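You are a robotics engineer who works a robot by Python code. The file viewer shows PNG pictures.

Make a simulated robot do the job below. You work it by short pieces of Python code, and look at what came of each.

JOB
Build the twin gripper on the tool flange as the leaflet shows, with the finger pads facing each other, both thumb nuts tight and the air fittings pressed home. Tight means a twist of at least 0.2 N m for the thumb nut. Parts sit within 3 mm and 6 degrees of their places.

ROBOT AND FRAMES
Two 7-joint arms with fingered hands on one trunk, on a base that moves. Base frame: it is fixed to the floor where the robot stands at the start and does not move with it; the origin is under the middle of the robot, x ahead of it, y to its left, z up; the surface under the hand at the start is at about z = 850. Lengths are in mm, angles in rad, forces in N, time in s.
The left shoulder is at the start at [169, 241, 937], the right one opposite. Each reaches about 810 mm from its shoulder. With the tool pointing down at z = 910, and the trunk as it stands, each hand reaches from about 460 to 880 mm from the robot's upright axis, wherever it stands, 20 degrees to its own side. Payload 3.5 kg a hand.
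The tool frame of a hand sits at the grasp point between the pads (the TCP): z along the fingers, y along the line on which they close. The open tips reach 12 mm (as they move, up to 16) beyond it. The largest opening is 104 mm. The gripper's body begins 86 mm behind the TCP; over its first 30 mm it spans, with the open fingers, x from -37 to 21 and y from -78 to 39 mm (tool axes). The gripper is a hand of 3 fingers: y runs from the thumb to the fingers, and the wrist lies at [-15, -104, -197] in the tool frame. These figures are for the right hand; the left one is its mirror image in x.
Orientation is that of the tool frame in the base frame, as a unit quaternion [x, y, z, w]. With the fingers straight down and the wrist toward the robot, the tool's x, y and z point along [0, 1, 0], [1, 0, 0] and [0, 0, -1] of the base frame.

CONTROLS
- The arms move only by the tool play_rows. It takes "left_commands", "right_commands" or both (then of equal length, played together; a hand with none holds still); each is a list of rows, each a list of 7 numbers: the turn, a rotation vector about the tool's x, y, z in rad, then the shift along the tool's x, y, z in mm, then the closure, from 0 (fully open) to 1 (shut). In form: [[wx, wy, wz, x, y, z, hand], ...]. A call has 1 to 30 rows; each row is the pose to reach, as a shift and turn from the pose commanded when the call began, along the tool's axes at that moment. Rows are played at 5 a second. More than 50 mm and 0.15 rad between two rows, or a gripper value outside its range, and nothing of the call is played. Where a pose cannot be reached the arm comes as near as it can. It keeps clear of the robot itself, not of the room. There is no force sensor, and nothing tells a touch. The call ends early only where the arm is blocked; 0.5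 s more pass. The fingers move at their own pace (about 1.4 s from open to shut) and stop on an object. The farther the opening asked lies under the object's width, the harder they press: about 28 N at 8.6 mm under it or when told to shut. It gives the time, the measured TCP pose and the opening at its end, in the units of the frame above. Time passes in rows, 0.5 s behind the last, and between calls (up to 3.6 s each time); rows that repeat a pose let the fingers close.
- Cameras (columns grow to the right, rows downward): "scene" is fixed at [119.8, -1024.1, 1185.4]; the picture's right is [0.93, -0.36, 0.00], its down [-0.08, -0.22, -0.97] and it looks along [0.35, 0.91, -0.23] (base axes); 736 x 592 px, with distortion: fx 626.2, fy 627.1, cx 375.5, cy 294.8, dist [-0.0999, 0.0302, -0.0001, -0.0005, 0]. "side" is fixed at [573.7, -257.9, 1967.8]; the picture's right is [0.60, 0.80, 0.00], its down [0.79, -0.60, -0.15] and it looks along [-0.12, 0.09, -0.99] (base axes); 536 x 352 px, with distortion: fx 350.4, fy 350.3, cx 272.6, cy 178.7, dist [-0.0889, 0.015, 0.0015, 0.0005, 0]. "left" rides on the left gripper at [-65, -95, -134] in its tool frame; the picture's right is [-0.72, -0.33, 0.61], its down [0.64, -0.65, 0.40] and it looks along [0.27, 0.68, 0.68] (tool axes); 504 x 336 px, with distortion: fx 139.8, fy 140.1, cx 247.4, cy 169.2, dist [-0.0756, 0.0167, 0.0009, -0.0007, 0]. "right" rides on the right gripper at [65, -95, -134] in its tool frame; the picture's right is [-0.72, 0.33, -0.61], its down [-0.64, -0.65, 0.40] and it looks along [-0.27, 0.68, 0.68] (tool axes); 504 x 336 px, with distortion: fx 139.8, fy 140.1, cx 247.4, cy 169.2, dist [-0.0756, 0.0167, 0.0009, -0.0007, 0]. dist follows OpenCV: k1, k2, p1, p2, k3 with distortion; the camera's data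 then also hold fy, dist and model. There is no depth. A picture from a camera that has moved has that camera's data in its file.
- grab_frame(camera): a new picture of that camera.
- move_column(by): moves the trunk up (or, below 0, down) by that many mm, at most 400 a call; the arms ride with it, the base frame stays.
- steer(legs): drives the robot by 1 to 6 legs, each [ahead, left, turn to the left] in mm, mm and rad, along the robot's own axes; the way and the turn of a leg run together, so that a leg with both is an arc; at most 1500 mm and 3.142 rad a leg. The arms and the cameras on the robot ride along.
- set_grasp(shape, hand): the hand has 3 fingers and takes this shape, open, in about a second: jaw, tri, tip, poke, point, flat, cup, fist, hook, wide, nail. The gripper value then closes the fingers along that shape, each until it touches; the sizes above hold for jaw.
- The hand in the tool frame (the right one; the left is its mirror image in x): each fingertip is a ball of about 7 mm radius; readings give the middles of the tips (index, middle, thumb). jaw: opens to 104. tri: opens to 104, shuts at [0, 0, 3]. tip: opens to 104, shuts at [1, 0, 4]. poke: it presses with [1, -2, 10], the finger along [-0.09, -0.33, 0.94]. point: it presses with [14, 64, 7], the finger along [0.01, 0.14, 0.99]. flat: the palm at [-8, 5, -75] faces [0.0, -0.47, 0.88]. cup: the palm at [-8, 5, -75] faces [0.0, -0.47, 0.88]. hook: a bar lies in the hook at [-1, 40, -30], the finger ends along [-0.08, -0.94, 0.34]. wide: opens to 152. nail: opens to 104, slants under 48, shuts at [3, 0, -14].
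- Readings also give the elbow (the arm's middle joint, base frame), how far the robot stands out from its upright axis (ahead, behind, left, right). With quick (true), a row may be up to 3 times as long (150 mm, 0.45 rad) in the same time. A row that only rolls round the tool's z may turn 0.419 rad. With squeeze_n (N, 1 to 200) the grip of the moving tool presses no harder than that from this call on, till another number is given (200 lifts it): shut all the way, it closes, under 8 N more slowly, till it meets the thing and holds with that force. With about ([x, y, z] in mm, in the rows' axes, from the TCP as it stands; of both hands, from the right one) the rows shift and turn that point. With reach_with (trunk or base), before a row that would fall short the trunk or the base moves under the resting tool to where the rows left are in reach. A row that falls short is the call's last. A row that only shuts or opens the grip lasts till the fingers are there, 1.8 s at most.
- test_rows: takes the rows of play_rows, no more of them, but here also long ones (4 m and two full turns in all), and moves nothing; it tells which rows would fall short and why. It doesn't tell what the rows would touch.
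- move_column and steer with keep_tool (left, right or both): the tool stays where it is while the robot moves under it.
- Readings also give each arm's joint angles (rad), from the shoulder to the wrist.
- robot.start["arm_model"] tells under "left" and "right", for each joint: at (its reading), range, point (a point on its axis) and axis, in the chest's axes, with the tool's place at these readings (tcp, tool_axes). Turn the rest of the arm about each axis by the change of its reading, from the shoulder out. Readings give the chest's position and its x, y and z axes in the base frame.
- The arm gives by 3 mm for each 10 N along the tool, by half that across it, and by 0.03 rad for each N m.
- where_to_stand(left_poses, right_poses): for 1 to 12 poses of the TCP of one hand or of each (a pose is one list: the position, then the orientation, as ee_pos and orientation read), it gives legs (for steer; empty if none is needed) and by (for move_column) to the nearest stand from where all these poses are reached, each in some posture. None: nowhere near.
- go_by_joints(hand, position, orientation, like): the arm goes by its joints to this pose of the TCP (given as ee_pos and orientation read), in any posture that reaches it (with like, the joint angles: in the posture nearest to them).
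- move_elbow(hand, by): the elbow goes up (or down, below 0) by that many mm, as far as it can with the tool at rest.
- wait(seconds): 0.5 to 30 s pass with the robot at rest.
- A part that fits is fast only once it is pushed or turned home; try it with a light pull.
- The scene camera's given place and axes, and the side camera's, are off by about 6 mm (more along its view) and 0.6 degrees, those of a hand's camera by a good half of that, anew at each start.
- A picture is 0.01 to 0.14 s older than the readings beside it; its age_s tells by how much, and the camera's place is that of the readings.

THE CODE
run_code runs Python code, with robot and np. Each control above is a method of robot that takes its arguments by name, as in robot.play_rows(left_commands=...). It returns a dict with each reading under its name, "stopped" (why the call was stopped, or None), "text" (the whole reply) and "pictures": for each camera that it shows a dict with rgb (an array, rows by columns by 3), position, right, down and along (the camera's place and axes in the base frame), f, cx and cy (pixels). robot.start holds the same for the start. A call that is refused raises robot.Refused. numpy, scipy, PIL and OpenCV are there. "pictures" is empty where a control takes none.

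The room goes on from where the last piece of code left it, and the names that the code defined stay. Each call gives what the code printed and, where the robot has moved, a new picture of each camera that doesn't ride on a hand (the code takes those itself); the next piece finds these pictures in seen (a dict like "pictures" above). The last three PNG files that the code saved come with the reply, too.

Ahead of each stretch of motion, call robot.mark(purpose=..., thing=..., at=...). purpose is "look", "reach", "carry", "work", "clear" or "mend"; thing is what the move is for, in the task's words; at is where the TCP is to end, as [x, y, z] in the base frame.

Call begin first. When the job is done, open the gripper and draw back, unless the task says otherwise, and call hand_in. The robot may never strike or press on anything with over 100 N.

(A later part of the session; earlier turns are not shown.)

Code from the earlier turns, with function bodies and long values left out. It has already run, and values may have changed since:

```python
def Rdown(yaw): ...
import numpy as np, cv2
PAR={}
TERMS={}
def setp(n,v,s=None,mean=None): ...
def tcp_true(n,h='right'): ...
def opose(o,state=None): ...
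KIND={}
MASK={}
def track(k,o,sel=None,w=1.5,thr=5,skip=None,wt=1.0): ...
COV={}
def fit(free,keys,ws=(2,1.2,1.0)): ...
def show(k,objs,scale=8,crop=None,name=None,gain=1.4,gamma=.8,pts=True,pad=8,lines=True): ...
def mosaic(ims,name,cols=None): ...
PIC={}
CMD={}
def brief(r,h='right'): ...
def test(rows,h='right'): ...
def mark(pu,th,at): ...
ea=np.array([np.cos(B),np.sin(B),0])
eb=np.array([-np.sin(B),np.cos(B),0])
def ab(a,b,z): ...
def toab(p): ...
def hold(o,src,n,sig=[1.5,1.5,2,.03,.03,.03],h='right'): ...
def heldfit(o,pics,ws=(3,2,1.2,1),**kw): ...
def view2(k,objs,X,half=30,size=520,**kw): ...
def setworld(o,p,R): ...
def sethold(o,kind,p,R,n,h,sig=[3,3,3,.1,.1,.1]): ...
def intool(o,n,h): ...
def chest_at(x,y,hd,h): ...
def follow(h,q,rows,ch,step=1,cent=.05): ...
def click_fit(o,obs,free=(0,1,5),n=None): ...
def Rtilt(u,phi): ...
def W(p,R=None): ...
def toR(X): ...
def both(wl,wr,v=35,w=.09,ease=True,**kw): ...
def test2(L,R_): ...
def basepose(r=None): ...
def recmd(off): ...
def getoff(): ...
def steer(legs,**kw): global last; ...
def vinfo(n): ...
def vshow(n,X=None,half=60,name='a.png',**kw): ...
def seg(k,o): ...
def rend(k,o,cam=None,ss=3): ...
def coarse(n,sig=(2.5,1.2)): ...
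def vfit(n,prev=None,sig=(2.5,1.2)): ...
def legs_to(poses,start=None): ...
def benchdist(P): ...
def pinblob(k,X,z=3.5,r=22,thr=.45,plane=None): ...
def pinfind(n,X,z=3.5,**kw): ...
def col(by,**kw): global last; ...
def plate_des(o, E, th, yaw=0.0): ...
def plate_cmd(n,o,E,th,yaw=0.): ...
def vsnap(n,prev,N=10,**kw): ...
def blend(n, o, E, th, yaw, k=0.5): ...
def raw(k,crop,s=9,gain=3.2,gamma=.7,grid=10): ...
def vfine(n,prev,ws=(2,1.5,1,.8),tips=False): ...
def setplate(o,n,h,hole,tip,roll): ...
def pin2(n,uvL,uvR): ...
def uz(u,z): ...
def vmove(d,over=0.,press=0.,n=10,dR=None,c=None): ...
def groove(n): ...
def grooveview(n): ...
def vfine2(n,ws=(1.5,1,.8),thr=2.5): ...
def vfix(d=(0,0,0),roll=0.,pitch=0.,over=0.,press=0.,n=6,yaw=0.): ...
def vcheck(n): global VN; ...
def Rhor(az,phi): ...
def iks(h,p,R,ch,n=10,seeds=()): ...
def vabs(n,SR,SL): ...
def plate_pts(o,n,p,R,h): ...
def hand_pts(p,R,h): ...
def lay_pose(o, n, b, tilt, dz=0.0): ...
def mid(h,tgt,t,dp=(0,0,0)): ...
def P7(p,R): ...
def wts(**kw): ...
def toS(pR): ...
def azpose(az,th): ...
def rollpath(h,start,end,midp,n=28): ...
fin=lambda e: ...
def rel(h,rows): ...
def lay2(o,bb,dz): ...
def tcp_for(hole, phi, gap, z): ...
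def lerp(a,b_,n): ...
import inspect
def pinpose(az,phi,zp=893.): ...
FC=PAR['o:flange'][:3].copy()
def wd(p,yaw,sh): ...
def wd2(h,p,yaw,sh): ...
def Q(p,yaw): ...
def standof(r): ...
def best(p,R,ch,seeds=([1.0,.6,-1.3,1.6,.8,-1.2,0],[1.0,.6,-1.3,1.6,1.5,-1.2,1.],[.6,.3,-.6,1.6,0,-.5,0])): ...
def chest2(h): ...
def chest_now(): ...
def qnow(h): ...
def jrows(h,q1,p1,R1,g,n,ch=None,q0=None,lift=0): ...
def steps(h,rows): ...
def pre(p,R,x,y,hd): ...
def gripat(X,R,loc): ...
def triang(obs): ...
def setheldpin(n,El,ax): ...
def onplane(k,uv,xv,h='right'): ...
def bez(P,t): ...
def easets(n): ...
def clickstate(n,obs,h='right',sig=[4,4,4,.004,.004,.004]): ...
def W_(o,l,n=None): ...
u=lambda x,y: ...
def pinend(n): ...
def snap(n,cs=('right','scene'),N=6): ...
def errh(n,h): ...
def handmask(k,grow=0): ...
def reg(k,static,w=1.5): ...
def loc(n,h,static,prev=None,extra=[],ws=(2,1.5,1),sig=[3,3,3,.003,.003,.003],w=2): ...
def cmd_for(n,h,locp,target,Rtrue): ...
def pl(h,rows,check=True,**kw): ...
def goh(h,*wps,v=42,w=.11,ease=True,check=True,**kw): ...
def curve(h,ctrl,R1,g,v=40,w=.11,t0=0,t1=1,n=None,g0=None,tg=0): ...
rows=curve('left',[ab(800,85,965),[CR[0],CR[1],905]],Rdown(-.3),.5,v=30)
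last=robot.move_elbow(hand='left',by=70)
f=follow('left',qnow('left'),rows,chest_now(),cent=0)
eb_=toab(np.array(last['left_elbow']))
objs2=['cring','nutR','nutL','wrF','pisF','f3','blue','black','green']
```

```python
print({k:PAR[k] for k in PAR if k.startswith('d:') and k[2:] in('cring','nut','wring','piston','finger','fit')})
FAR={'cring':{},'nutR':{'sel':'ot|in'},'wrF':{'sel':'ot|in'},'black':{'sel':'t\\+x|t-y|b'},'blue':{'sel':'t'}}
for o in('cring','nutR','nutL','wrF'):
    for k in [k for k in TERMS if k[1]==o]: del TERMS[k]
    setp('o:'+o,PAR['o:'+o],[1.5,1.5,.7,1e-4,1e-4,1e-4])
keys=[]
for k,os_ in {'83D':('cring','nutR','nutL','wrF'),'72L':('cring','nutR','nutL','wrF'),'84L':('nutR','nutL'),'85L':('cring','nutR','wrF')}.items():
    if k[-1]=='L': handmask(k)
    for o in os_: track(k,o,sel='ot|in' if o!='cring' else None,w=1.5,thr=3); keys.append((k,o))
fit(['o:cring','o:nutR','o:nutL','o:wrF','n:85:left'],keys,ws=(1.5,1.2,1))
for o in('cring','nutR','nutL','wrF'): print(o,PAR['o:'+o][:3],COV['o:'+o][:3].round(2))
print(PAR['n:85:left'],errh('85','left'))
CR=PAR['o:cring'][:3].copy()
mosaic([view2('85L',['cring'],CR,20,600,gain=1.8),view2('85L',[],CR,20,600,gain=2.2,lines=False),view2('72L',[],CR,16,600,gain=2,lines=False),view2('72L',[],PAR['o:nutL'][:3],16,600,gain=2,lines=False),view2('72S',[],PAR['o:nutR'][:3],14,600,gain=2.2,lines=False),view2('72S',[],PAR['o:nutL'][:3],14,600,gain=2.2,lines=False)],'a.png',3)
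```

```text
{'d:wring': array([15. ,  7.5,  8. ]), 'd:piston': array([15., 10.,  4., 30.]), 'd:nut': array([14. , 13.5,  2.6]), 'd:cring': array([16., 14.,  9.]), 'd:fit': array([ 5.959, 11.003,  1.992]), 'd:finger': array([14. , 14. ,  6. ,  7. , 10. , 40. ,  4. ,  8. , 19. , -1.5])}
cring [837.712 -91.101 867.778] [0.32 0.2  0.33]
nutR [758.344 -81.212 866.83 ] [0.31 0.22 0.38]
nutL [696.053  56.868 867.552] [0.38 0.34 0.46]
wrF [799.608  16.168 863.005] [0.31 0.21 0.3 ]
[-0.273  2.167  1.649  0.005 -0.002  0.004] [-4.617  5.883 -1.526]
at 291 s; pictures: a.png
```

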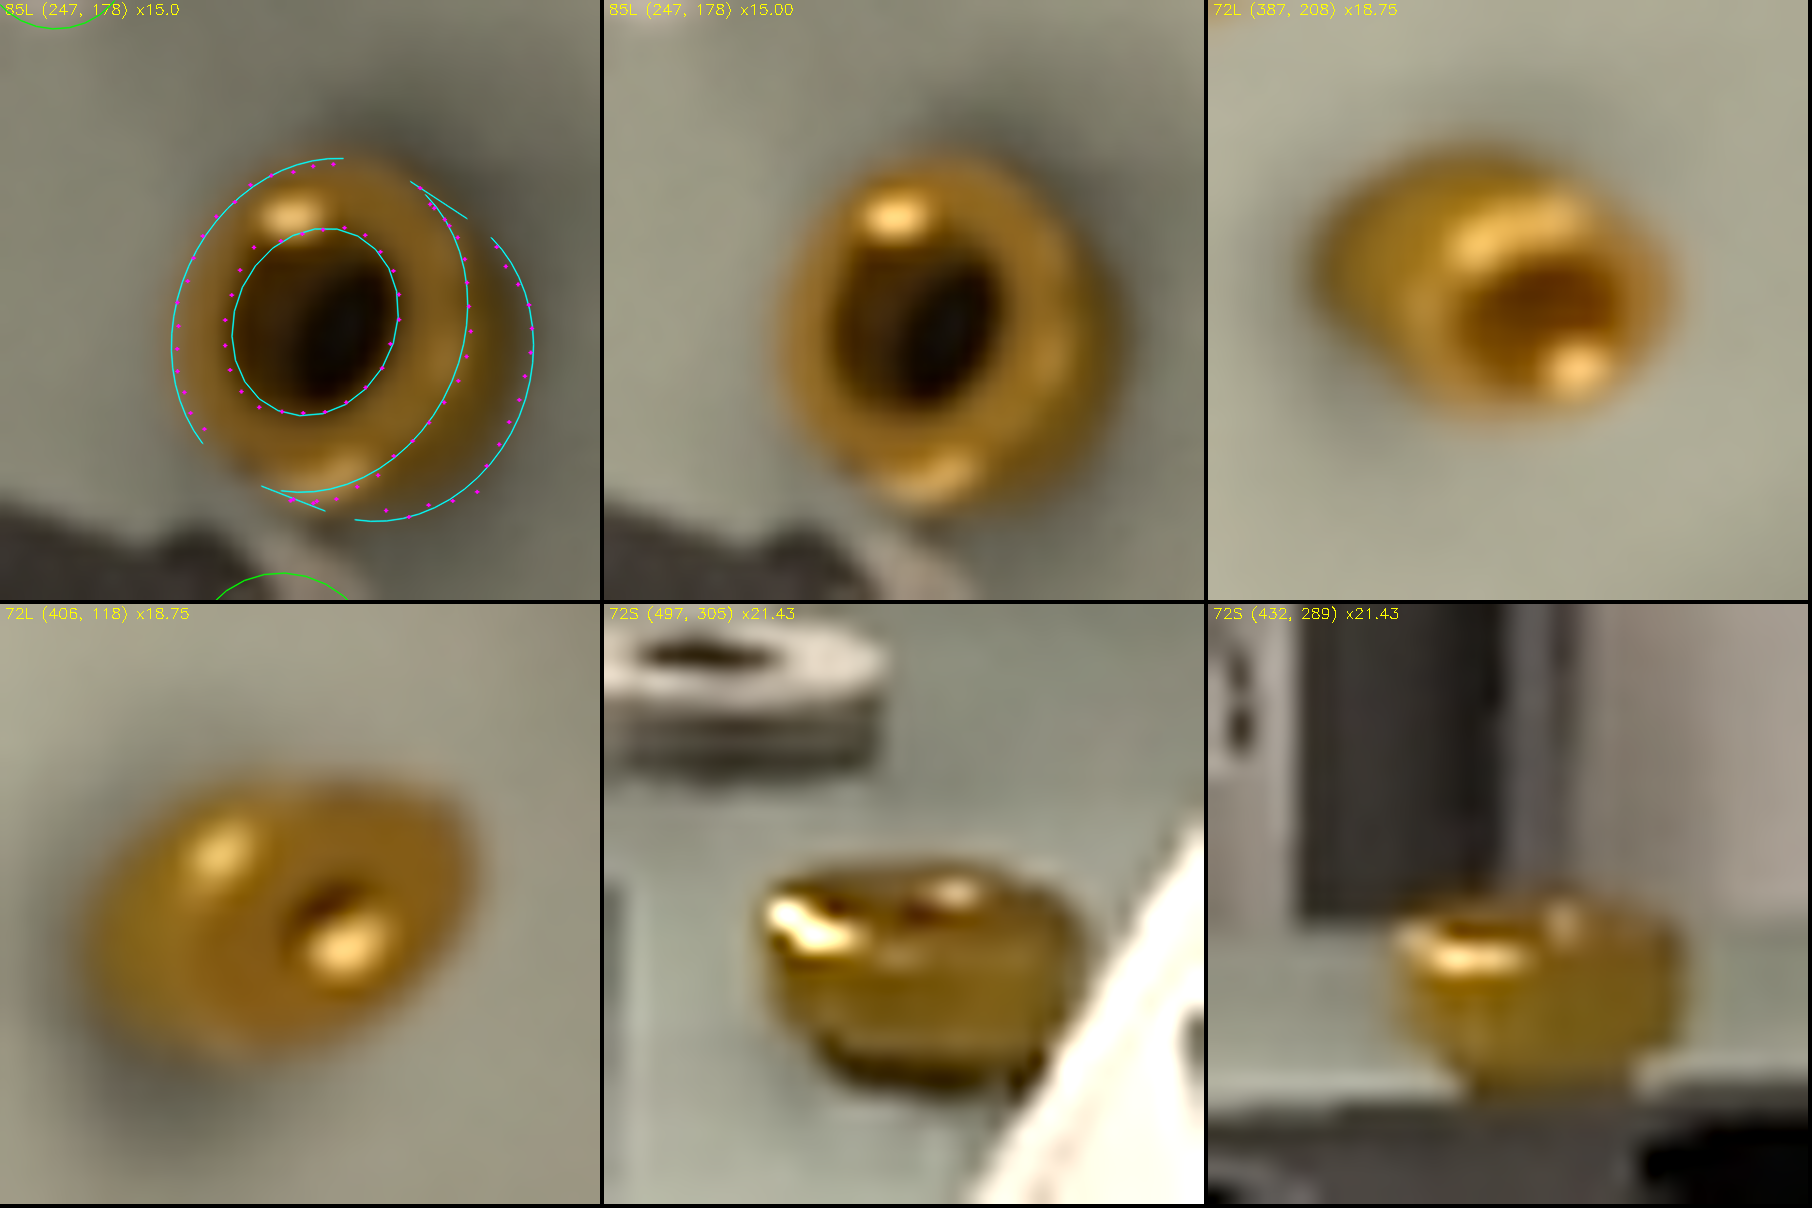

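```python
Rg=Rdown(-.3); p1,R1=cmd_for('85','left',[.4,.3,0],[CR[0],CR[1],866.2],Rg); print(p1-CMD['left'][0])
mark('reach','brass centring ring',[CR[0],CR[1],866])
goh('left',(p1+[0,0,18],R1,.55,14),(p1,R1,.55,8))
snap('86',('left',))
loc('86','left',{'cring':{},'nutR':{'sel':'ot|in'},'wrF':{'sel':'ot|in'}},prev='85',sig=[2,2,2,.002,.002,.002],w=1.5)
print(intool('cring','86','left')[0])
mosaic([show('86L',['cring','nutR','wrF','pisF'],4,crop=(170,100,420,330),gain=1.4),view2('86L',['cring'],CR,30,800,gain=1.8)],'a.png')
```

```text
[  3.762  -5.178 -37.274]
t=292.3 stop=None pos=[838.7 -94.  863.7] yaw=-0.304 tilt=[-0.004 -0.008] gap=47.0 tips=[[-9.4, 31.2, 4.5], [9.9, 31.6, 3.8], [-0.4, -31.9, 3.5]]
  q=[2.169, 0.377, -2.082, 0.909, 1.763, -0.829, 0.464] elbow=[506.5, 97.9, 1088.8] chest=[143.0, -156.6, 1028.8] base=[33.5, -129.3, -0.218]
  read-cmd=[-3.2  3.3 -4. ] rot=[-0.018  0.011  0.006]
  TEXT: left joints allow a turn about the tool's z of: [0.524, -0.873]
true 86 left [837.68 -91.36 866.34] true-cmd [-4.24  5.91 -1.39] [-0.012  0.009  0.011] n [-0.555  2.04   2.825  0.005 -0.001  0.004] sd [0.15 0.14 0.24]
[ 0.255 -0.049 -1.443]
at 292 s; pictures: scene, side, a.png
```

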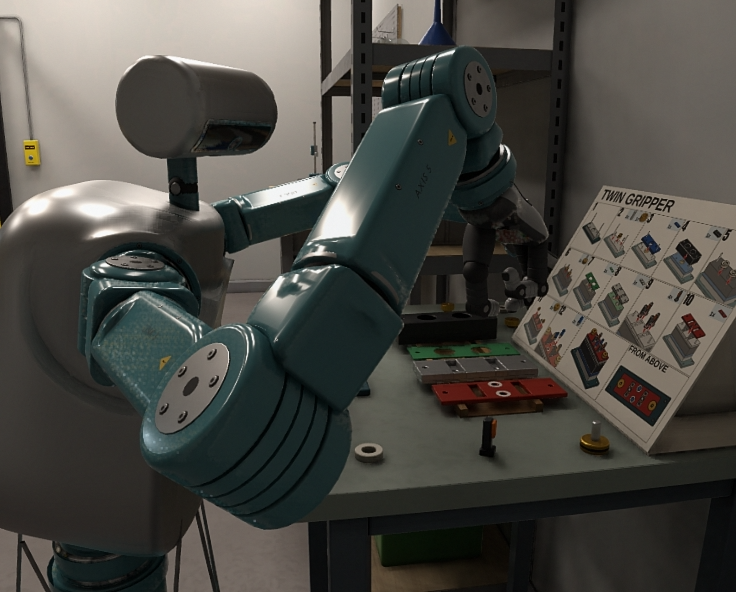

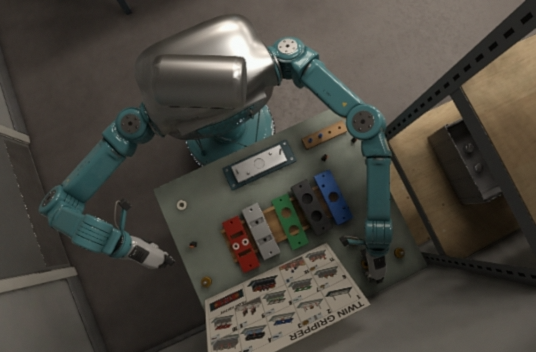

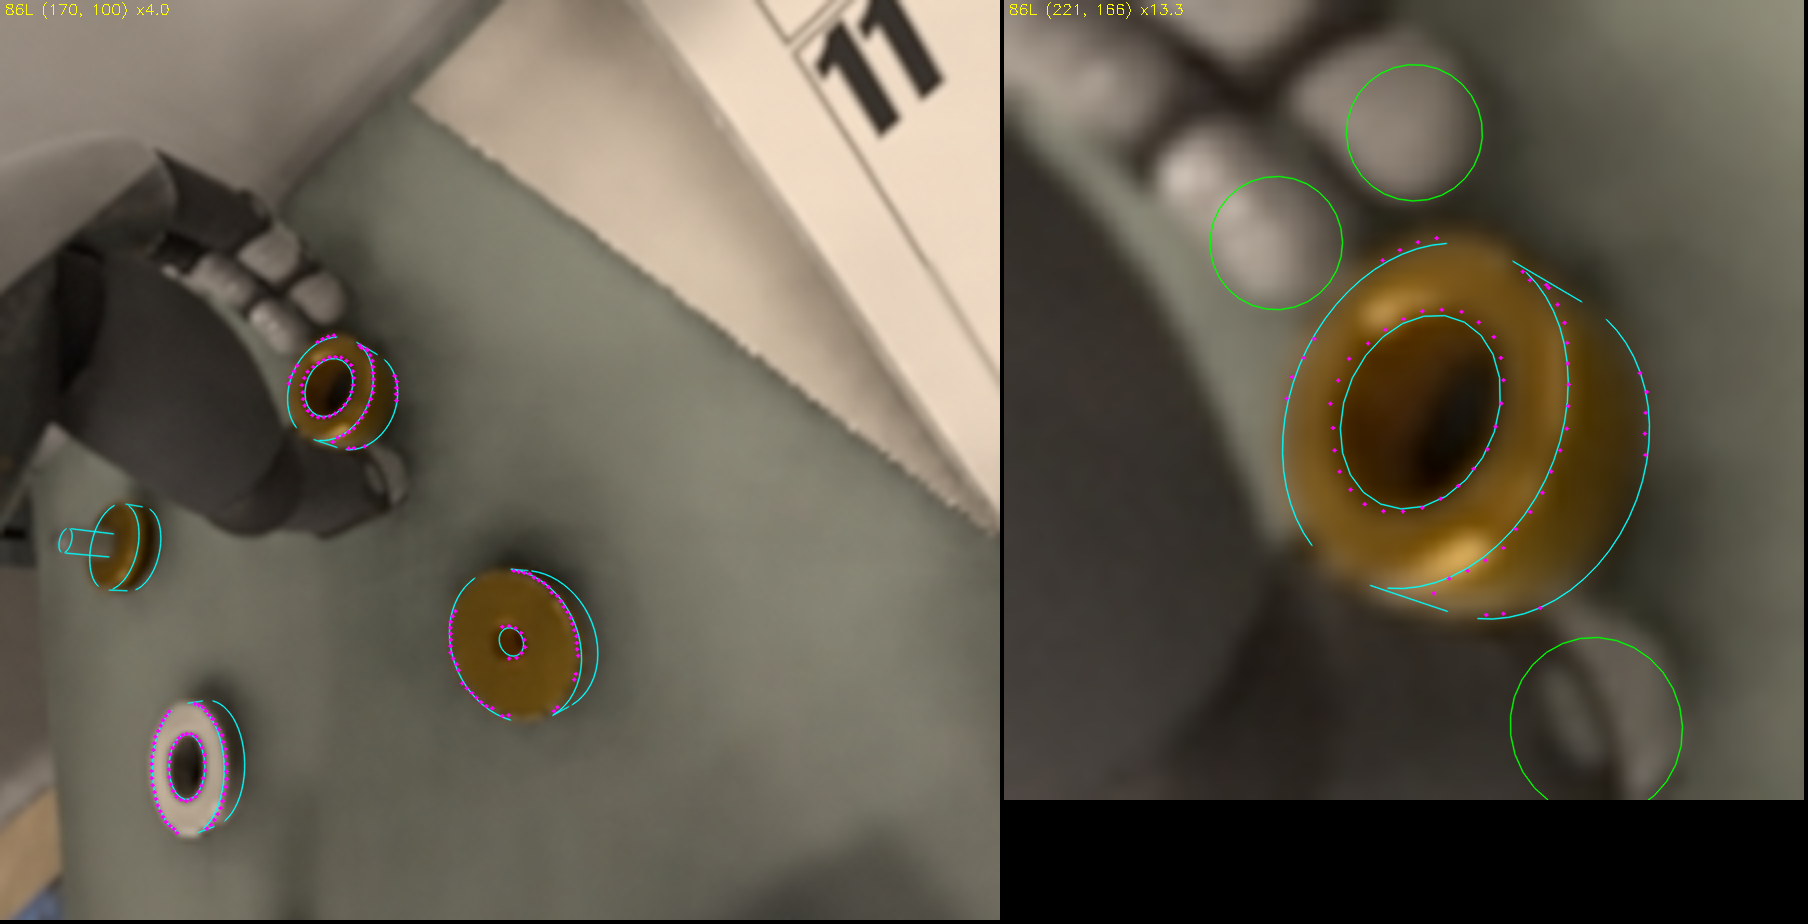

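```python
p0,R0=CMD['left']
pl('left',[(p0,R0,1.)],check=False,squeeze_n=8)
mark('carry','brass centring ring',FC+[0,0,10])
pl('left',[(p0+[0,0,z],R0,1.) for z in (6,18,32)],check=False)
snap('87',('left',))
loc('87','left',{'nutR':{'sel':'ot|in'},'wrF':{'sel':'ot|in'}},prev='86',sig=[1,1,1,.002,.002,.002],w=1.5)
hold('hc','cring','86',h='left',sig=[1.5,1.5,1.5,.05,.05,1e-3]); heldfit('hc',['87L'],ws=(2,1.5,1),sel=None); print(intool('hc','87','left'))
mosaic([view2('87L',['hc'],tcp_true('87','left')[0],30,700,gain=1.8),view2('87L',[],tcp_true('87','left')[0],30,700,gain=1.8,lines=False)],'a.png')
```

```text
t=294.0 stop=None pos=[838.4 -94.1 863.9] yaw=-0.304 tilt=[-0.004 -0.008] gap=24.5 tips=[[-9.1, 17.1, 3.8], [9.2, 18.5, 3.8], [-0.3, -21.9, 2.6]]
  q=[2.169, 0.377, -2.082, 0.909, 1.763, -0.829, 0.464] elbow=[506.5, 97.9, 1088.8] chest=[142.9, -156.6, 1028.8] base=[33.5, -129.3, -0.218]
  read-cmd=[-3.5  3.2 -3.8] rot=[-0.018  0.011  0.006]
  TEXT: left joints allow a turn about the tool's z of: [0.524, -0.873]
t=295.0 stop=None pos=[839.3 -94.1 896.3] yaw=-0.304 tilt=[-0.004 -0.008] gap=23.7 tips=[[-9.1, 17.1, 3.8], [9.2, 18.5, 3.8], [-0.3, -21.9, 2.6]]
  q=[2.206, 0.372, -2.042, 0.876, 1.78, -0.899, 0.426] elbow=[505.0, 97.4, 1103.0] chest=[142.7, -156.7, 1028.9] base=[33.5, -129.3, -0.218]
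  read-cmd=[-2.6  3.2 -3.4] rot=[-0.018  0.011  0.006]
  TEXT: left joints allow a turn about the tool's z of: [0.524, -0.873]
true 87 left [837.19 -91.64 899.07] true-cmd [-4.73  5.64 -0.66] [-0.013  0.01   0.01 ] n [-1.016  2.037  2.258  0.004 -0.     0.003] sd [0.16 0.17 0.35]
hc [-0.255 -0.049  1.443  0.002  0.003  1.87 ]
hc [-1.586 -0.634  1.754  0.003 -0.042  1.87 ] [0.473 0.823 1.166 0.043 0.031 0.001]
(array([ 1.586, -0.634, -1.754]), array([[ 0.294,  0.955,  0.042],
       [ 0.956, -0.295, -0.003],
       [ 0.01 ,  0.041, -0.999]]))
at 295 s; pictures: scene, side, a.png
```

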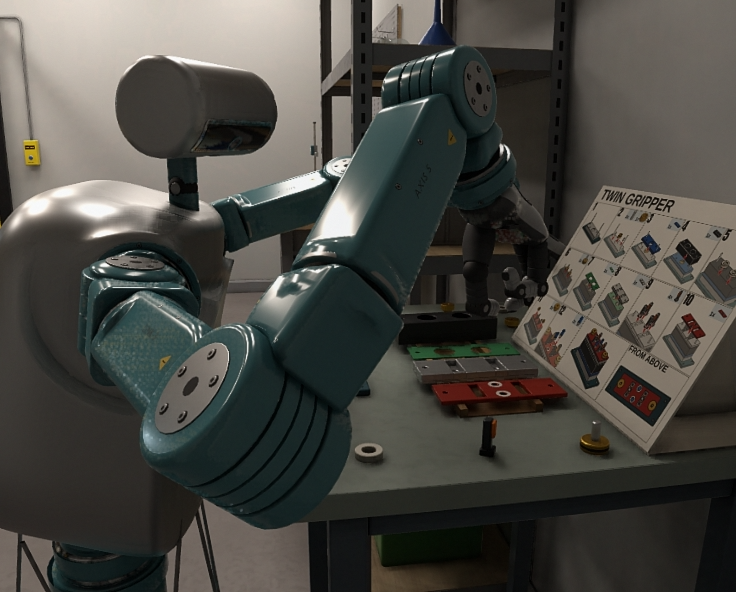

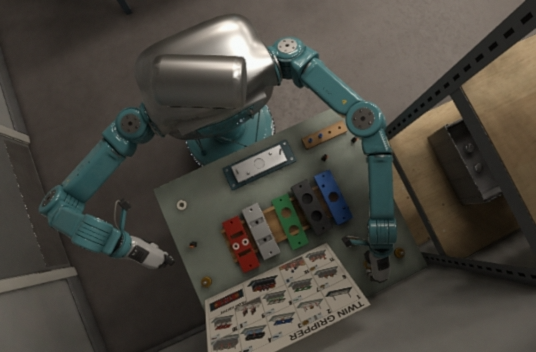

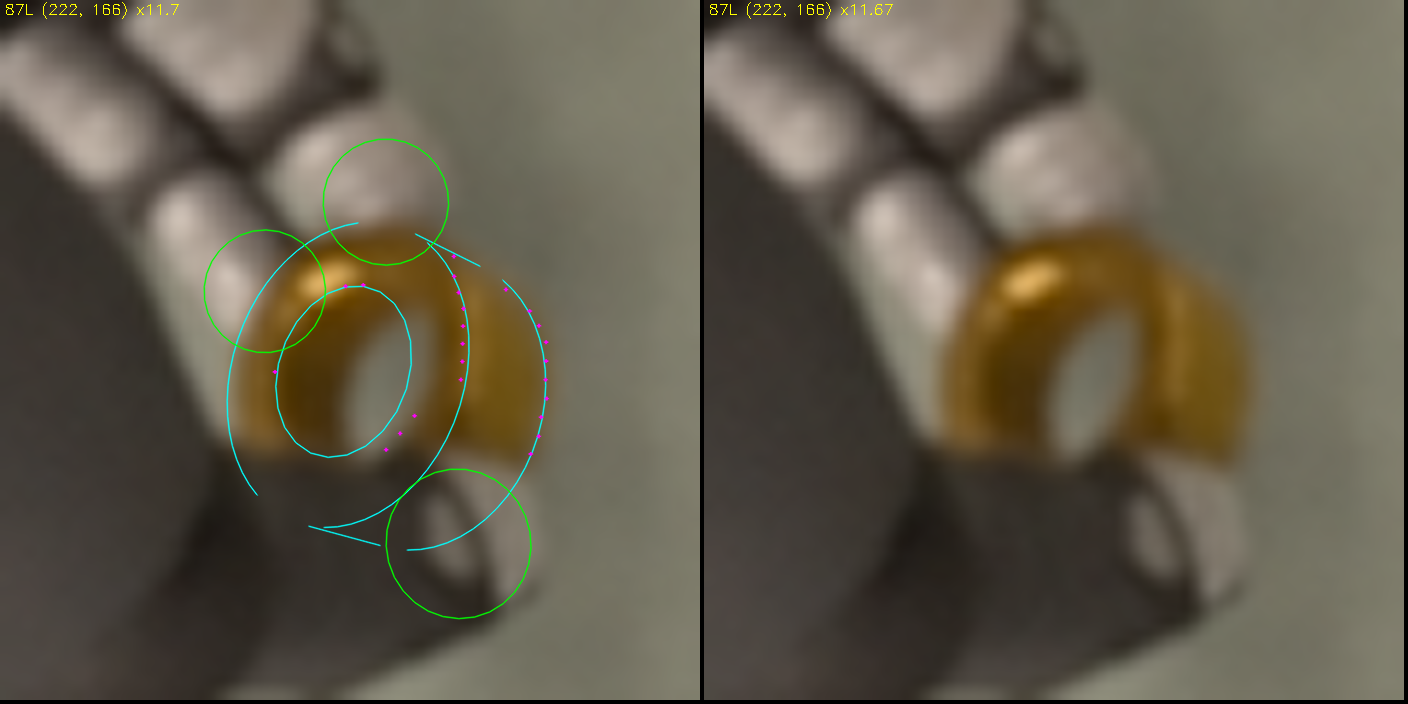

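```python
eL=errh('87','left')
pl('left',curve('left',[ab(815,80,965),ab(660,30,985)],CMD['left'][1],1.,v=32))
col(+215,keep_tool='both')
rows=curve('left',[ab(520,-70,1000),ab(412,-85,1000),FC+[0,0,45]-eL],CMD['left'][1],1.,v=32)
for r in rows: print(toab(r[0]))
print(test(rows+[(FC+[0,0,8]-eL,CMD['left'][1],1.)],'left'))
```

```text
t=297.0 stop=None pos=[ 648.9 -107.   984.5] yaw=-0.304 tilt=[-0.003 -0.01 ] gap=23.7 tips=[[-10.5, 17.0, 3.9], [9.2, 18.5, 3.8], [-0.3, -21.9, 2.6]]
  q=[2.621, 0.67, -1.995, 1.829, 1.574, -1.143, 1.073] elbow=[439.4, 196.1, 1182.9] chest=[141.7, -156.8, 1029.0] base=[33.5, -129.3, -0.218]
  read-cmd=[-2.4  4.1 -0.5] rot=[-0.019  0.009  0.006]
  TEXT: left joints allow a turn about the tool's z of: [2.269, -2.094]
dz 213.9000000000001 [-338.0, 416.0]
t=300.8 stop=None pos=[ 442.4 -538.1 1017.3] yaw=0.301 tilt=[ 0.003 -0.012] gap=14.6 tips=[[3.2, 15.0, -12.9], [-9.3, -3.6, -47.2], [3.4, -14.8, -15.3]]
  q=[1.08, 1.244, -0.962, 1.965, 1.316, -1.042, 0.157] elbow=[83.0, -675.8, 1190.1] chest=[69.2, -140.9, 1242.9] base=[33.5, -129.3, -0.218]
  read-cmd=[ 2.4  1.9 -2.7] rot=[-0.012 -0.003  0.001]
t=300.8 stop=None pos=[ 648.8 -107.8  983.5] yaw=-0.304 tilt=[-0.007 -0.007] gap=23.6 tips=[[-10.5, 17.0, 3.9], [9.2, 18.5, 3.8], [-0.3, -21.9, 2.6]]
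  q=[1.977, 0.501, -2.236, 1.599, 1.143, -0.738, 1.307] elbow=[427.4, 154.8, 1309.8] chest=[69.2, -140.9, 1242.9] base=[33.5, -129.3, -0.218]
  read-cmd=[-2.5  3.3 -1.5] rot=[-0.017  0.013  0.006]
[654.0, 240.0, 442.0, 590.0]
[647.5  21.3 986.3]
[622.2   4.5 988.7]
[596.2 -11.4 990.8]
[569.6 -26.4 992.3]
[542.4 -40.3 992.9]
[514.7 -53.1 992.3]
[486.6 -64.7 989.5]
[458.6 -74.9 982.9]
[433.  -83.1 968.8]
[418.7 -88.2 943. ]
[418.2 -89.4 927.8]
True
at 301 s; pictures: scene, side
```

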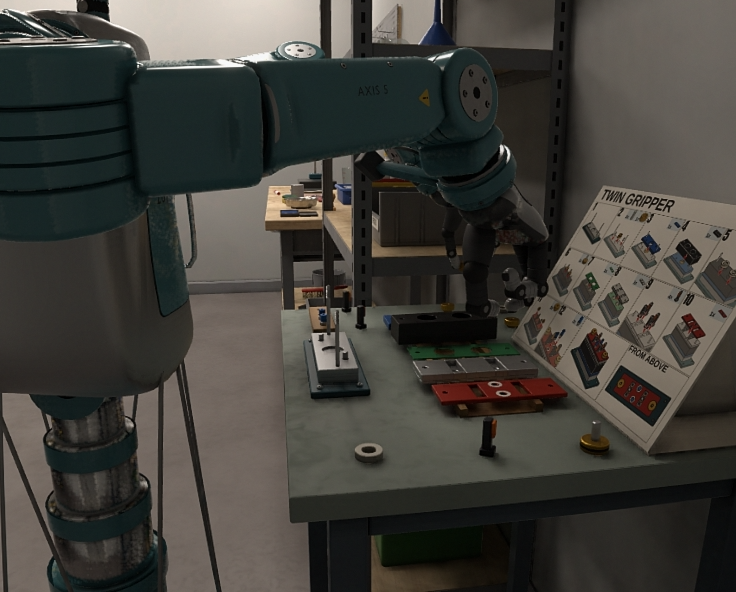

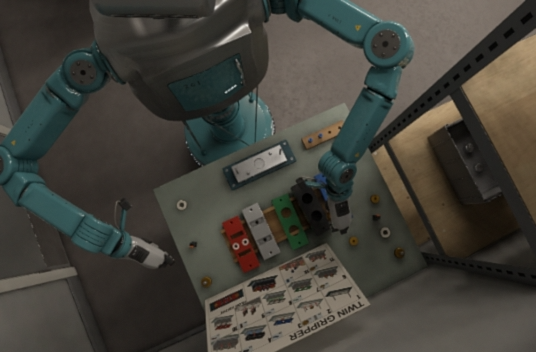

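```python
rows=curve('left',[ab(520,-70,1000),ab(412,-85,995),FC+[0,0,28]-eL],CMD['left'][1],1.,v=32)
pl('left',rows)
snap('88',('left','scene'))
def chroma(k,mode='brass'):
    p=dict(PIC[k]); f=p['f32']; c={'brass':f[...,0]*.6+f[...,1]*.4-f[...,2]}[mode]; p['f32']=np.repeat(np.clip(c*2.5,0,255)[...,None],3,2).astype(np.float32); PIC[k+'c']=p; return k+'c'
setp('n:88:left',[0,1,2,0.004,0,0.003],[3,3,3,.003,.003,.003])
X=FC+[0,0,15]
mosaic([show('88L',['flange','hc','black','green','grey'],3.4,crop=(150,60,440,336),gain=1.1),view2('88S',['flange','hc'],X,45,900,gain=1.5)],'a.png')
```

```text
t=303.4 stop=None pos=[ 386.2 -174.1  913.6] yaw=-0.304 tilt=[-0.004 -0.008] gap=23.6 tips=[[-10.5, 17.0, 3.9], [9.2, 18.5, 3.8], [-0.3, -21.9, 2.6]]
  q=[1.719, 0.232, -2.138, 2.276, 0.644, -1.456, 2.192] elbow=[442.1, 69.9, 1241.1] chest=[68.7, -140.8, 1245.0] base=[33.5, -129.3, -0.218]
  read-cmd=[-3.4  2.2  2.8] rot=[-0.018  0.011  0.006]
  TEXT: left joints allow a turn about the tool's z of: [6.283, -1.222]
at 303 s; pictures: scene, side, a.png
```

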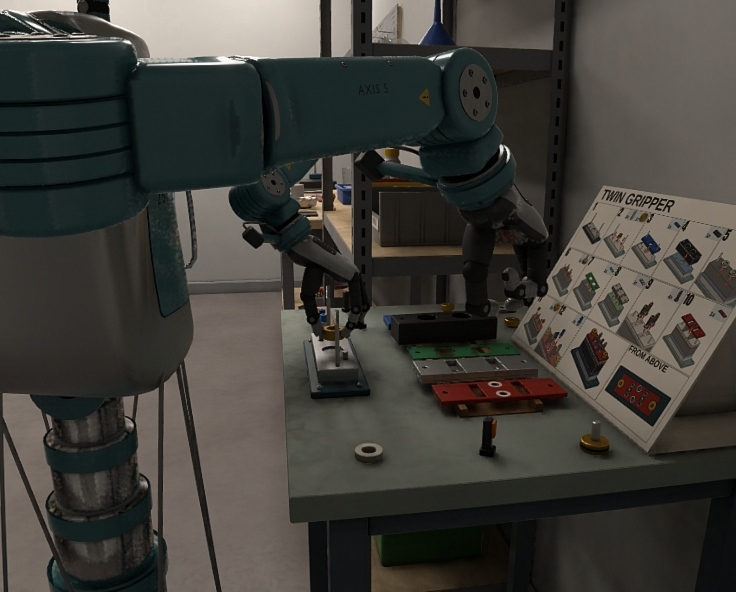

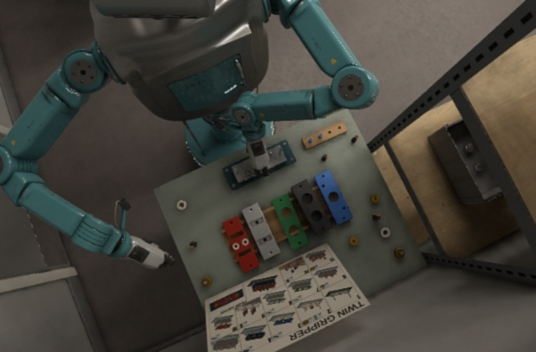

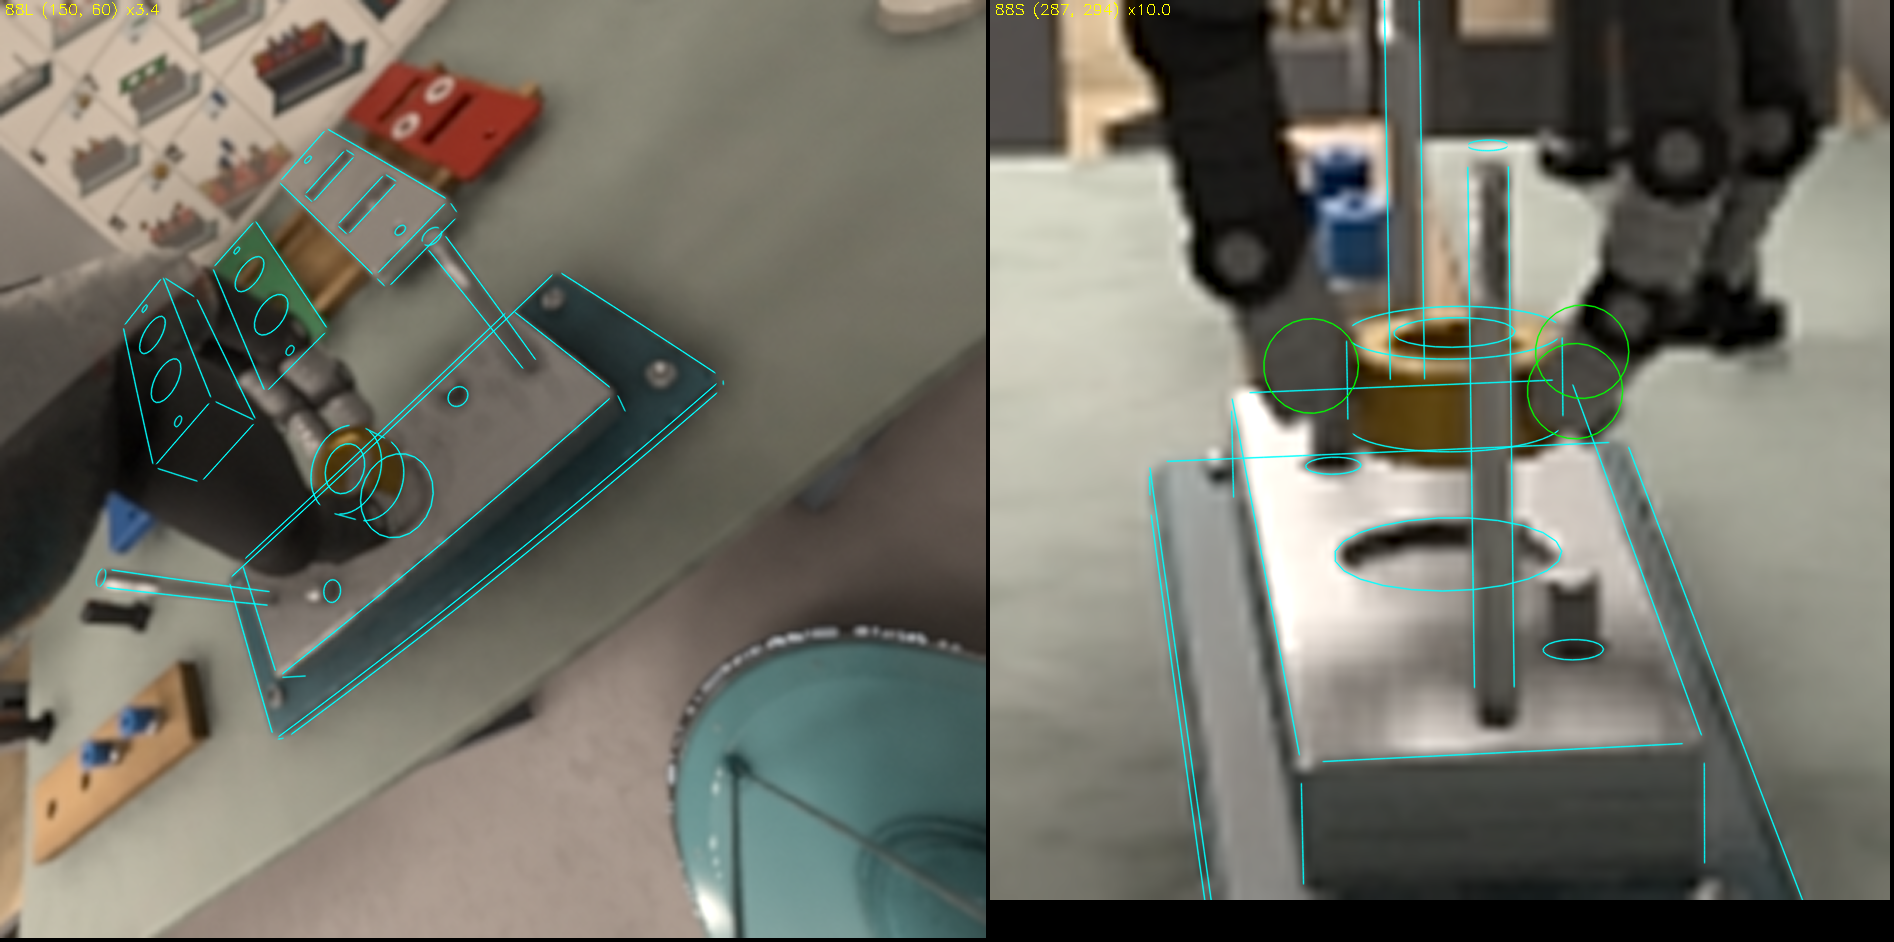

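```python
LF={'flange':{'sel':'t|Bt|s.s'},'grey':{'skip':'b|v|i'},'red':{'sel':'t|h|p'},'holder':{'sel':'t'},'green':{'sel':'t-y|t\\+x'}}
loc('88','left',LF,ws=(1.5,1.2,1),w=1.5)
def heldfit2(o,spec,ws=(2,1.5,1.2,1),thr=4):
    for k in [k for k in TERMS if k[1]==o]: del TERMS[k]
    for k,sel in spec.items():
        MASK.pop(k,None); track(k,o,sel=sel,w=ws[0],thr=thr)
    fit(['o:'+o],[(k,o) for k in spec],ws=ws); print(o,PAR['o:'+o].round(3),COV['o:'+o].round(3))
kc=chroma('88L'); ks=chroma('88S')
setp('o:hc',[-.6,-1.5,1,0,0,1.87],[1.5,1.5,1.5,.04,.04,1e-3])
heldfit2('hc',{kc:'otf|os|obn',ks:'otf|os|obn','88S':'in|otn'})
p,R=opose('hc','88'); print('bottom-FC',toab(p-R[:,2]*14)-toab(FC),R[:,2])
mosaic([view2(kc,['hc'],p,24,600,lines=True),view2('88L',['hc','flange'],p,24,600,gain=1.6),view2(ks,['hc'],p,20,600),view2('88S',['hc','flange'],p,20,600,gain=1.6),show('88L',list(LF),2.3,crop=(150,60,440,336),gain=1.1)],'a.png',3)
```

```text
true 88 left [ 386.26 -173.25  915.09] true-cmd [-3.29  3.07  4.26] [-0.013  0.013  0.009] n [0.141 1.057 1.898 0.003 0.003 0.002] sd [0.05 0.05 0.11]
hc [-1.78  -1.131  0.392 -0.019  0.002  1.87 ] [0.216 0.205 0.138 0.012 0.009 0.001]
bottom-FC [ 0.7 -0.3 19.3] [ 0.024 -0.004  1.   ]
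at 303 s; pictures: a.png
```

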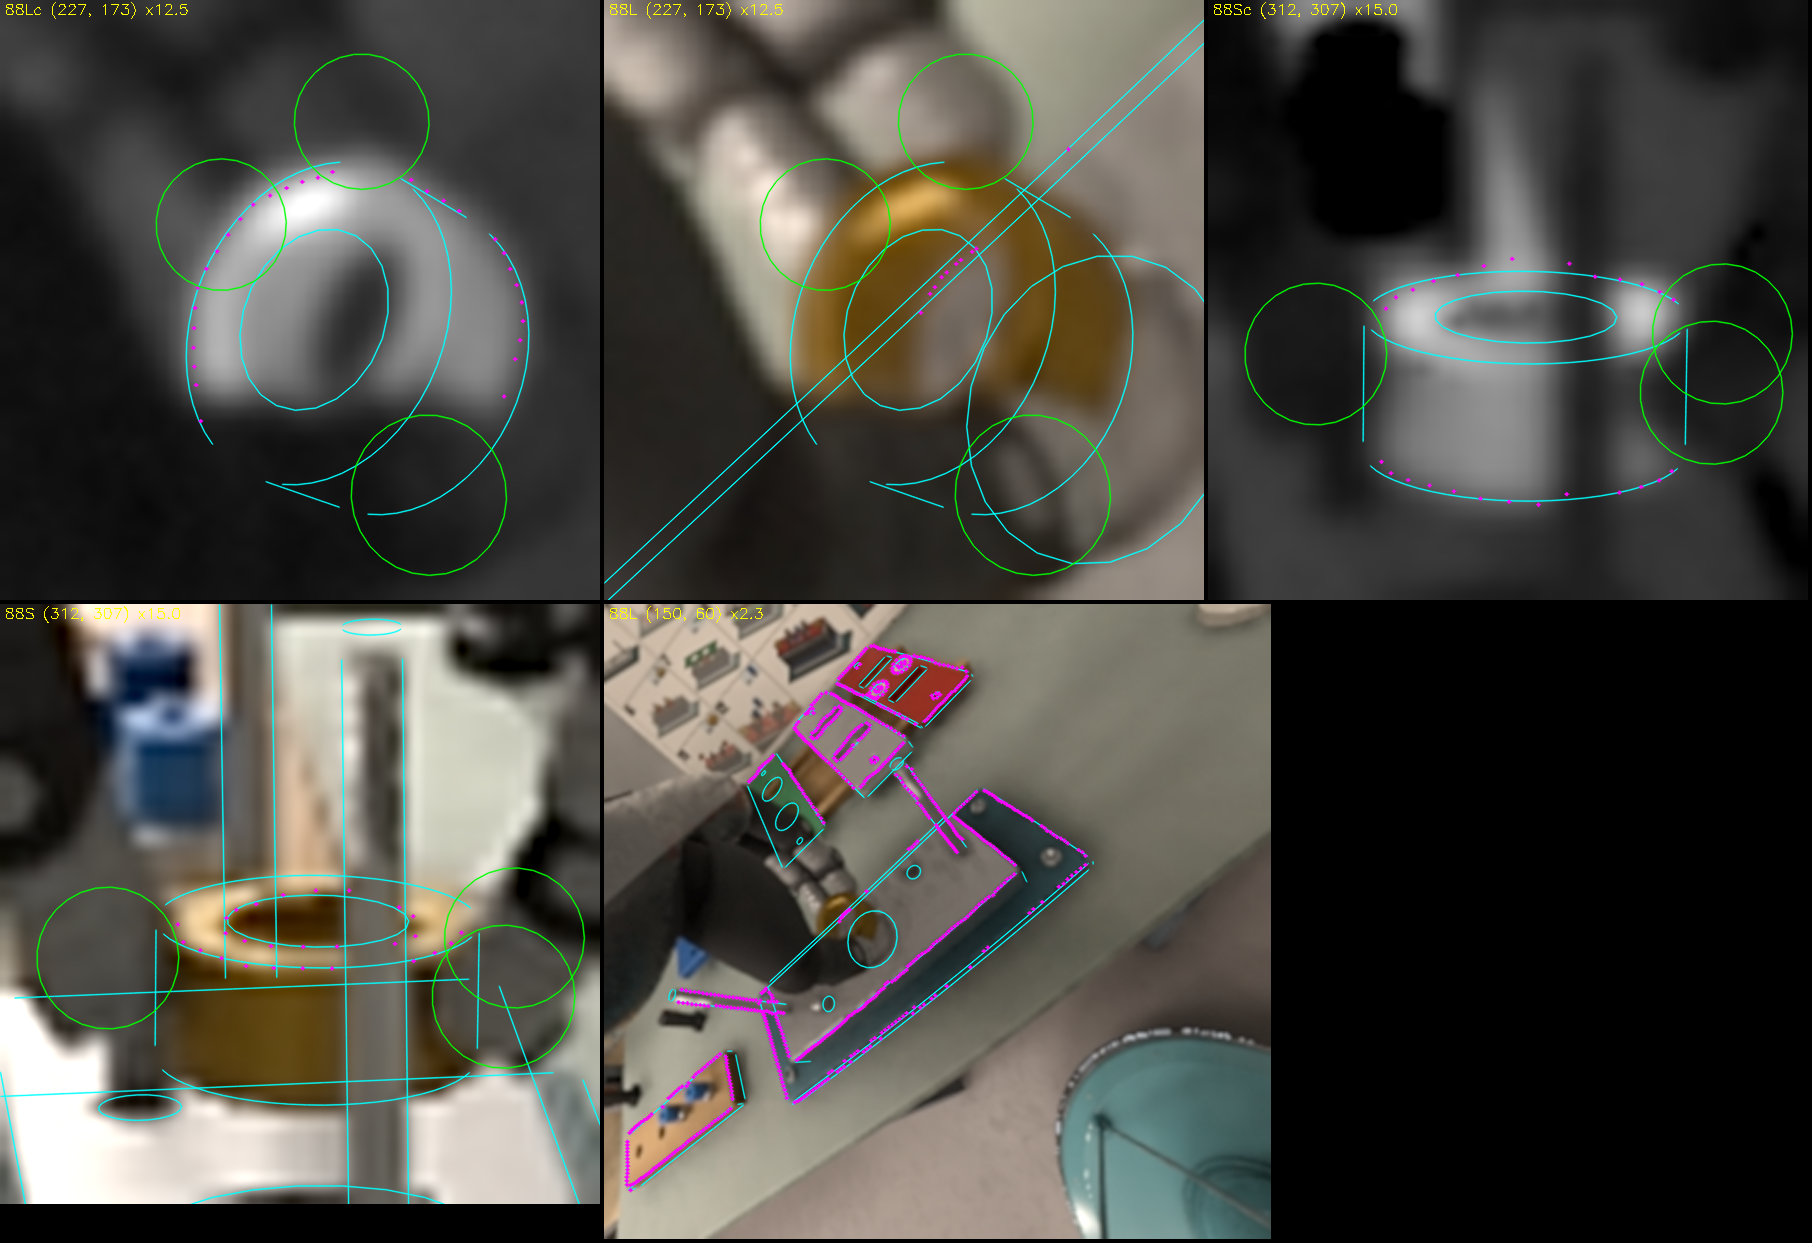

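```python
p0,R0=CMD['left']; d=FC-(p-R[:,2]*14); 
pl('left',[(p0+[d[0],d[1],z],R0,1.) for z in (-5,-12,-17,-20,-22.4)])
snap('89',('left','scene'))
loc('89','left',LF,prev='88',ws=(1.5,1.2,1),w=1.5)
p,R=opose('hc','89'); print('bottom-FC',toab(p-R[:,2]*14)-toab(FC),R[:,2])
mosaic([view2('89L',['hc','flange'],p,24,600,gain=1.6),view2('89S',['hc'],p,24,600,gain=1.6),view2('89S',[],p,24,600,gain=1.6,lines=False)],'a.png',3)
```

```text
t=304.6 stop=None pos=[ 386.7 -175.6  894.2] yaw=-0.304 tilt=[-0.003 -0.01 ] gap=23.9 tips=[[-9.8, 17.8, 3.9], [9.2, 18.5, 3.8], [-0.3, -22.1, 3.8]]
  q=[1.665, 0.222, -2.171, 2.238, 0.586, -1.449, 2.201] elbow=[442.4, 70.0, 1219.8] chest=[68.7, -141.5, 1243.4] base=[33.5, -129.3, -0.218]
  read-cmd=[-2.3  0.3  5.8] rot=[-0.019  0.009  0.006]
  TEXT: left joints allow a turn about the tool's z of: [6.283, -1.222]
true 89 left [ 385.81 -173.74  895.42] true-cmd [-3.2   2.12  7.  ] [-0.015  0.011  0.01 ] n [-0.417  1.367  1.859  0.003  0.002  0.003] sd [0.06 0.04 0.1 ]
bottom-FC [ 0.4 -0.9 -0.4] [ 0.022 -0.002  1.   ]
at 305 s; pictures: scene, side, a.png
```

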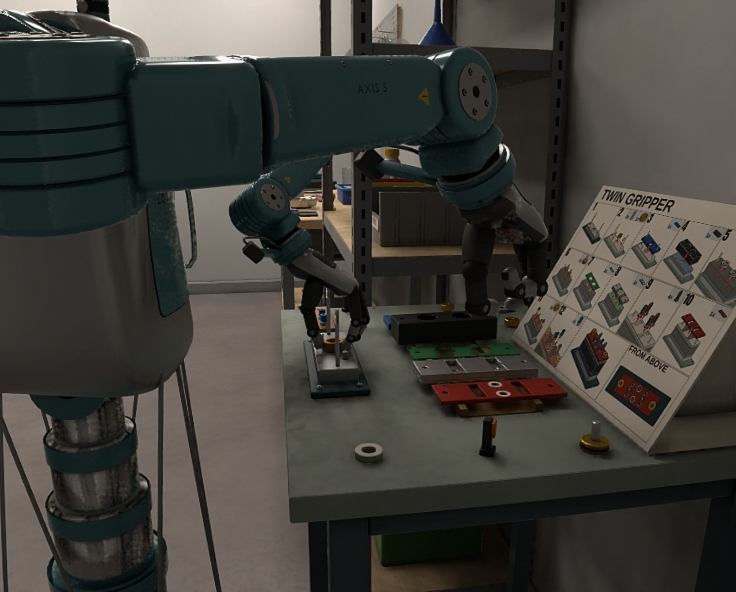

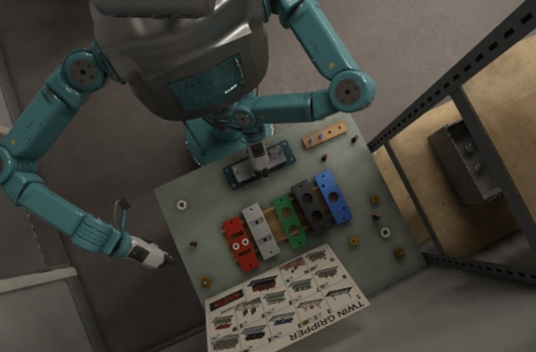

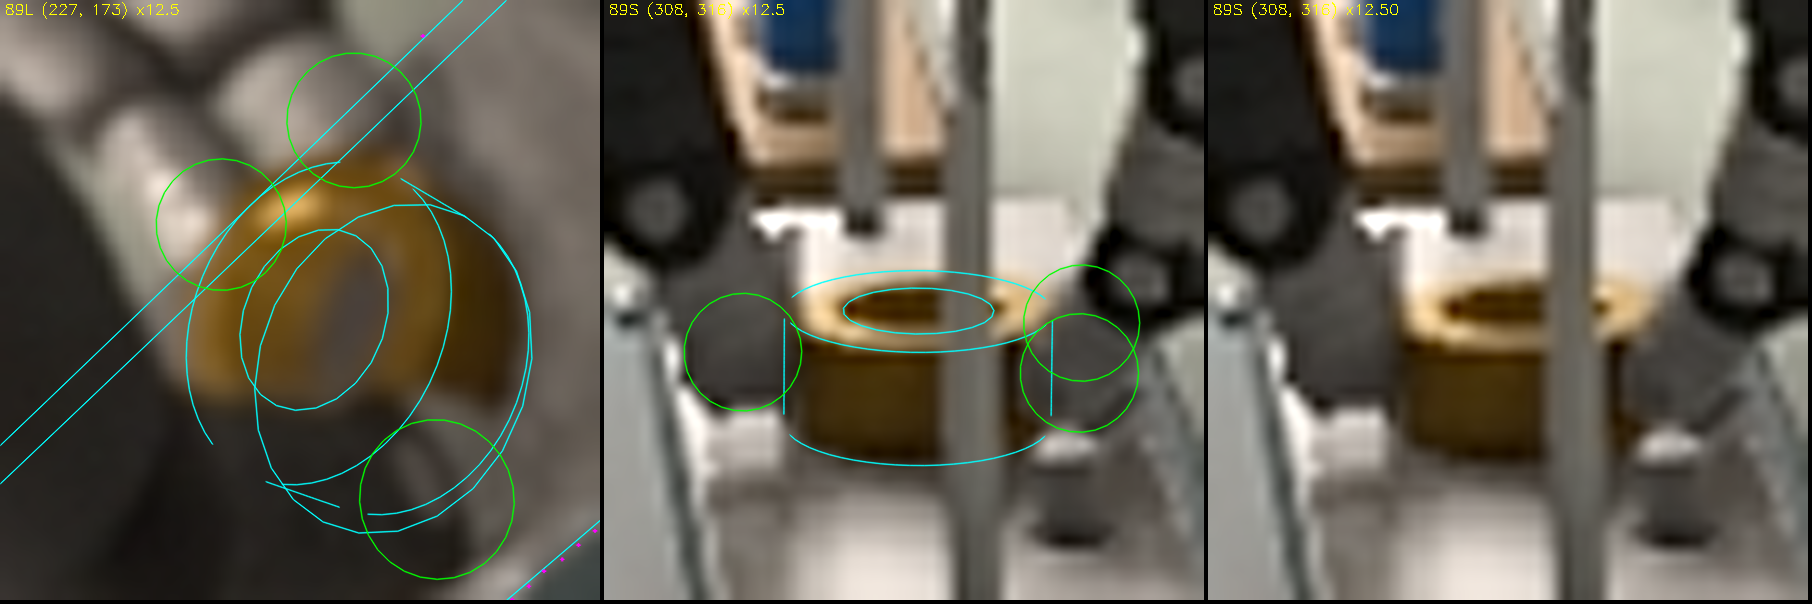

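```python
p0,R0=CMD['left']; d=-.5*ea+1.1*eb
pl('left',[(p0+d*.6+[0,0,2],R0,1.),(p0+d+[0,0,2],R0,1.),(p0+d,R0,1.)])
snap('90',('left','scene'))
loc('90','left',LF,prev='89',ws=(1.5,1.2,1),w=1.5)
p,R=opose('hc','90'); print('bottom-FC',toab(p-R[:,2]*14)-toab(FC),R[:,2])
mosaic([view2('90L',['hc','flange'],p,24,600,gain=1.6),view2('90L',[],p,24,600,gain=2.2,lines=False),view2('90S',['hc'],p,24,600,gain=1.6),view2('90S',[],p,24,600,gain=1.6,lines=False)],'a.png',2)
```

```text
t=305.5 stop=None pos=[ 384.1 -174.1  892.5] yaw=-0.304 tilt=[-0.003 -0.01 ] gap=23.9 tips=[[-9.8, 17.8, 3.9], [9.2, 18.5, 3.8], [-0.3, -22.1, 3.8]]
  q=[1.663, 0.225, -2.175, 2.241, 0.579, -1.45, 2.203] elbow=[441.7, 69.3, 1221.7] chest=[68.8, -141.5, 1243.3] base=[33.5, -129.3, -0.218]
  read-cmd=[-4.6  0.6  4.1] rot=[-0.019  0.009  0.006]
  TEXT: left joints allow a turn about the tool's z of: [6.283, -1.222]
true 90 left [ 384.76 -171.95  894.3 ] true-cmd [-3.99  2.73  5.88] [-0.015  0.012  0.009] n [0.028 2.307 1.301 0.004 0.003 0.002] sd [0.05 0.04 0.09]
bottom-FC [-1.1  0.6 -1.5] [ 0.023 -0.003  1.   ]
at 305 s; pictures: scene, side, a.png
```

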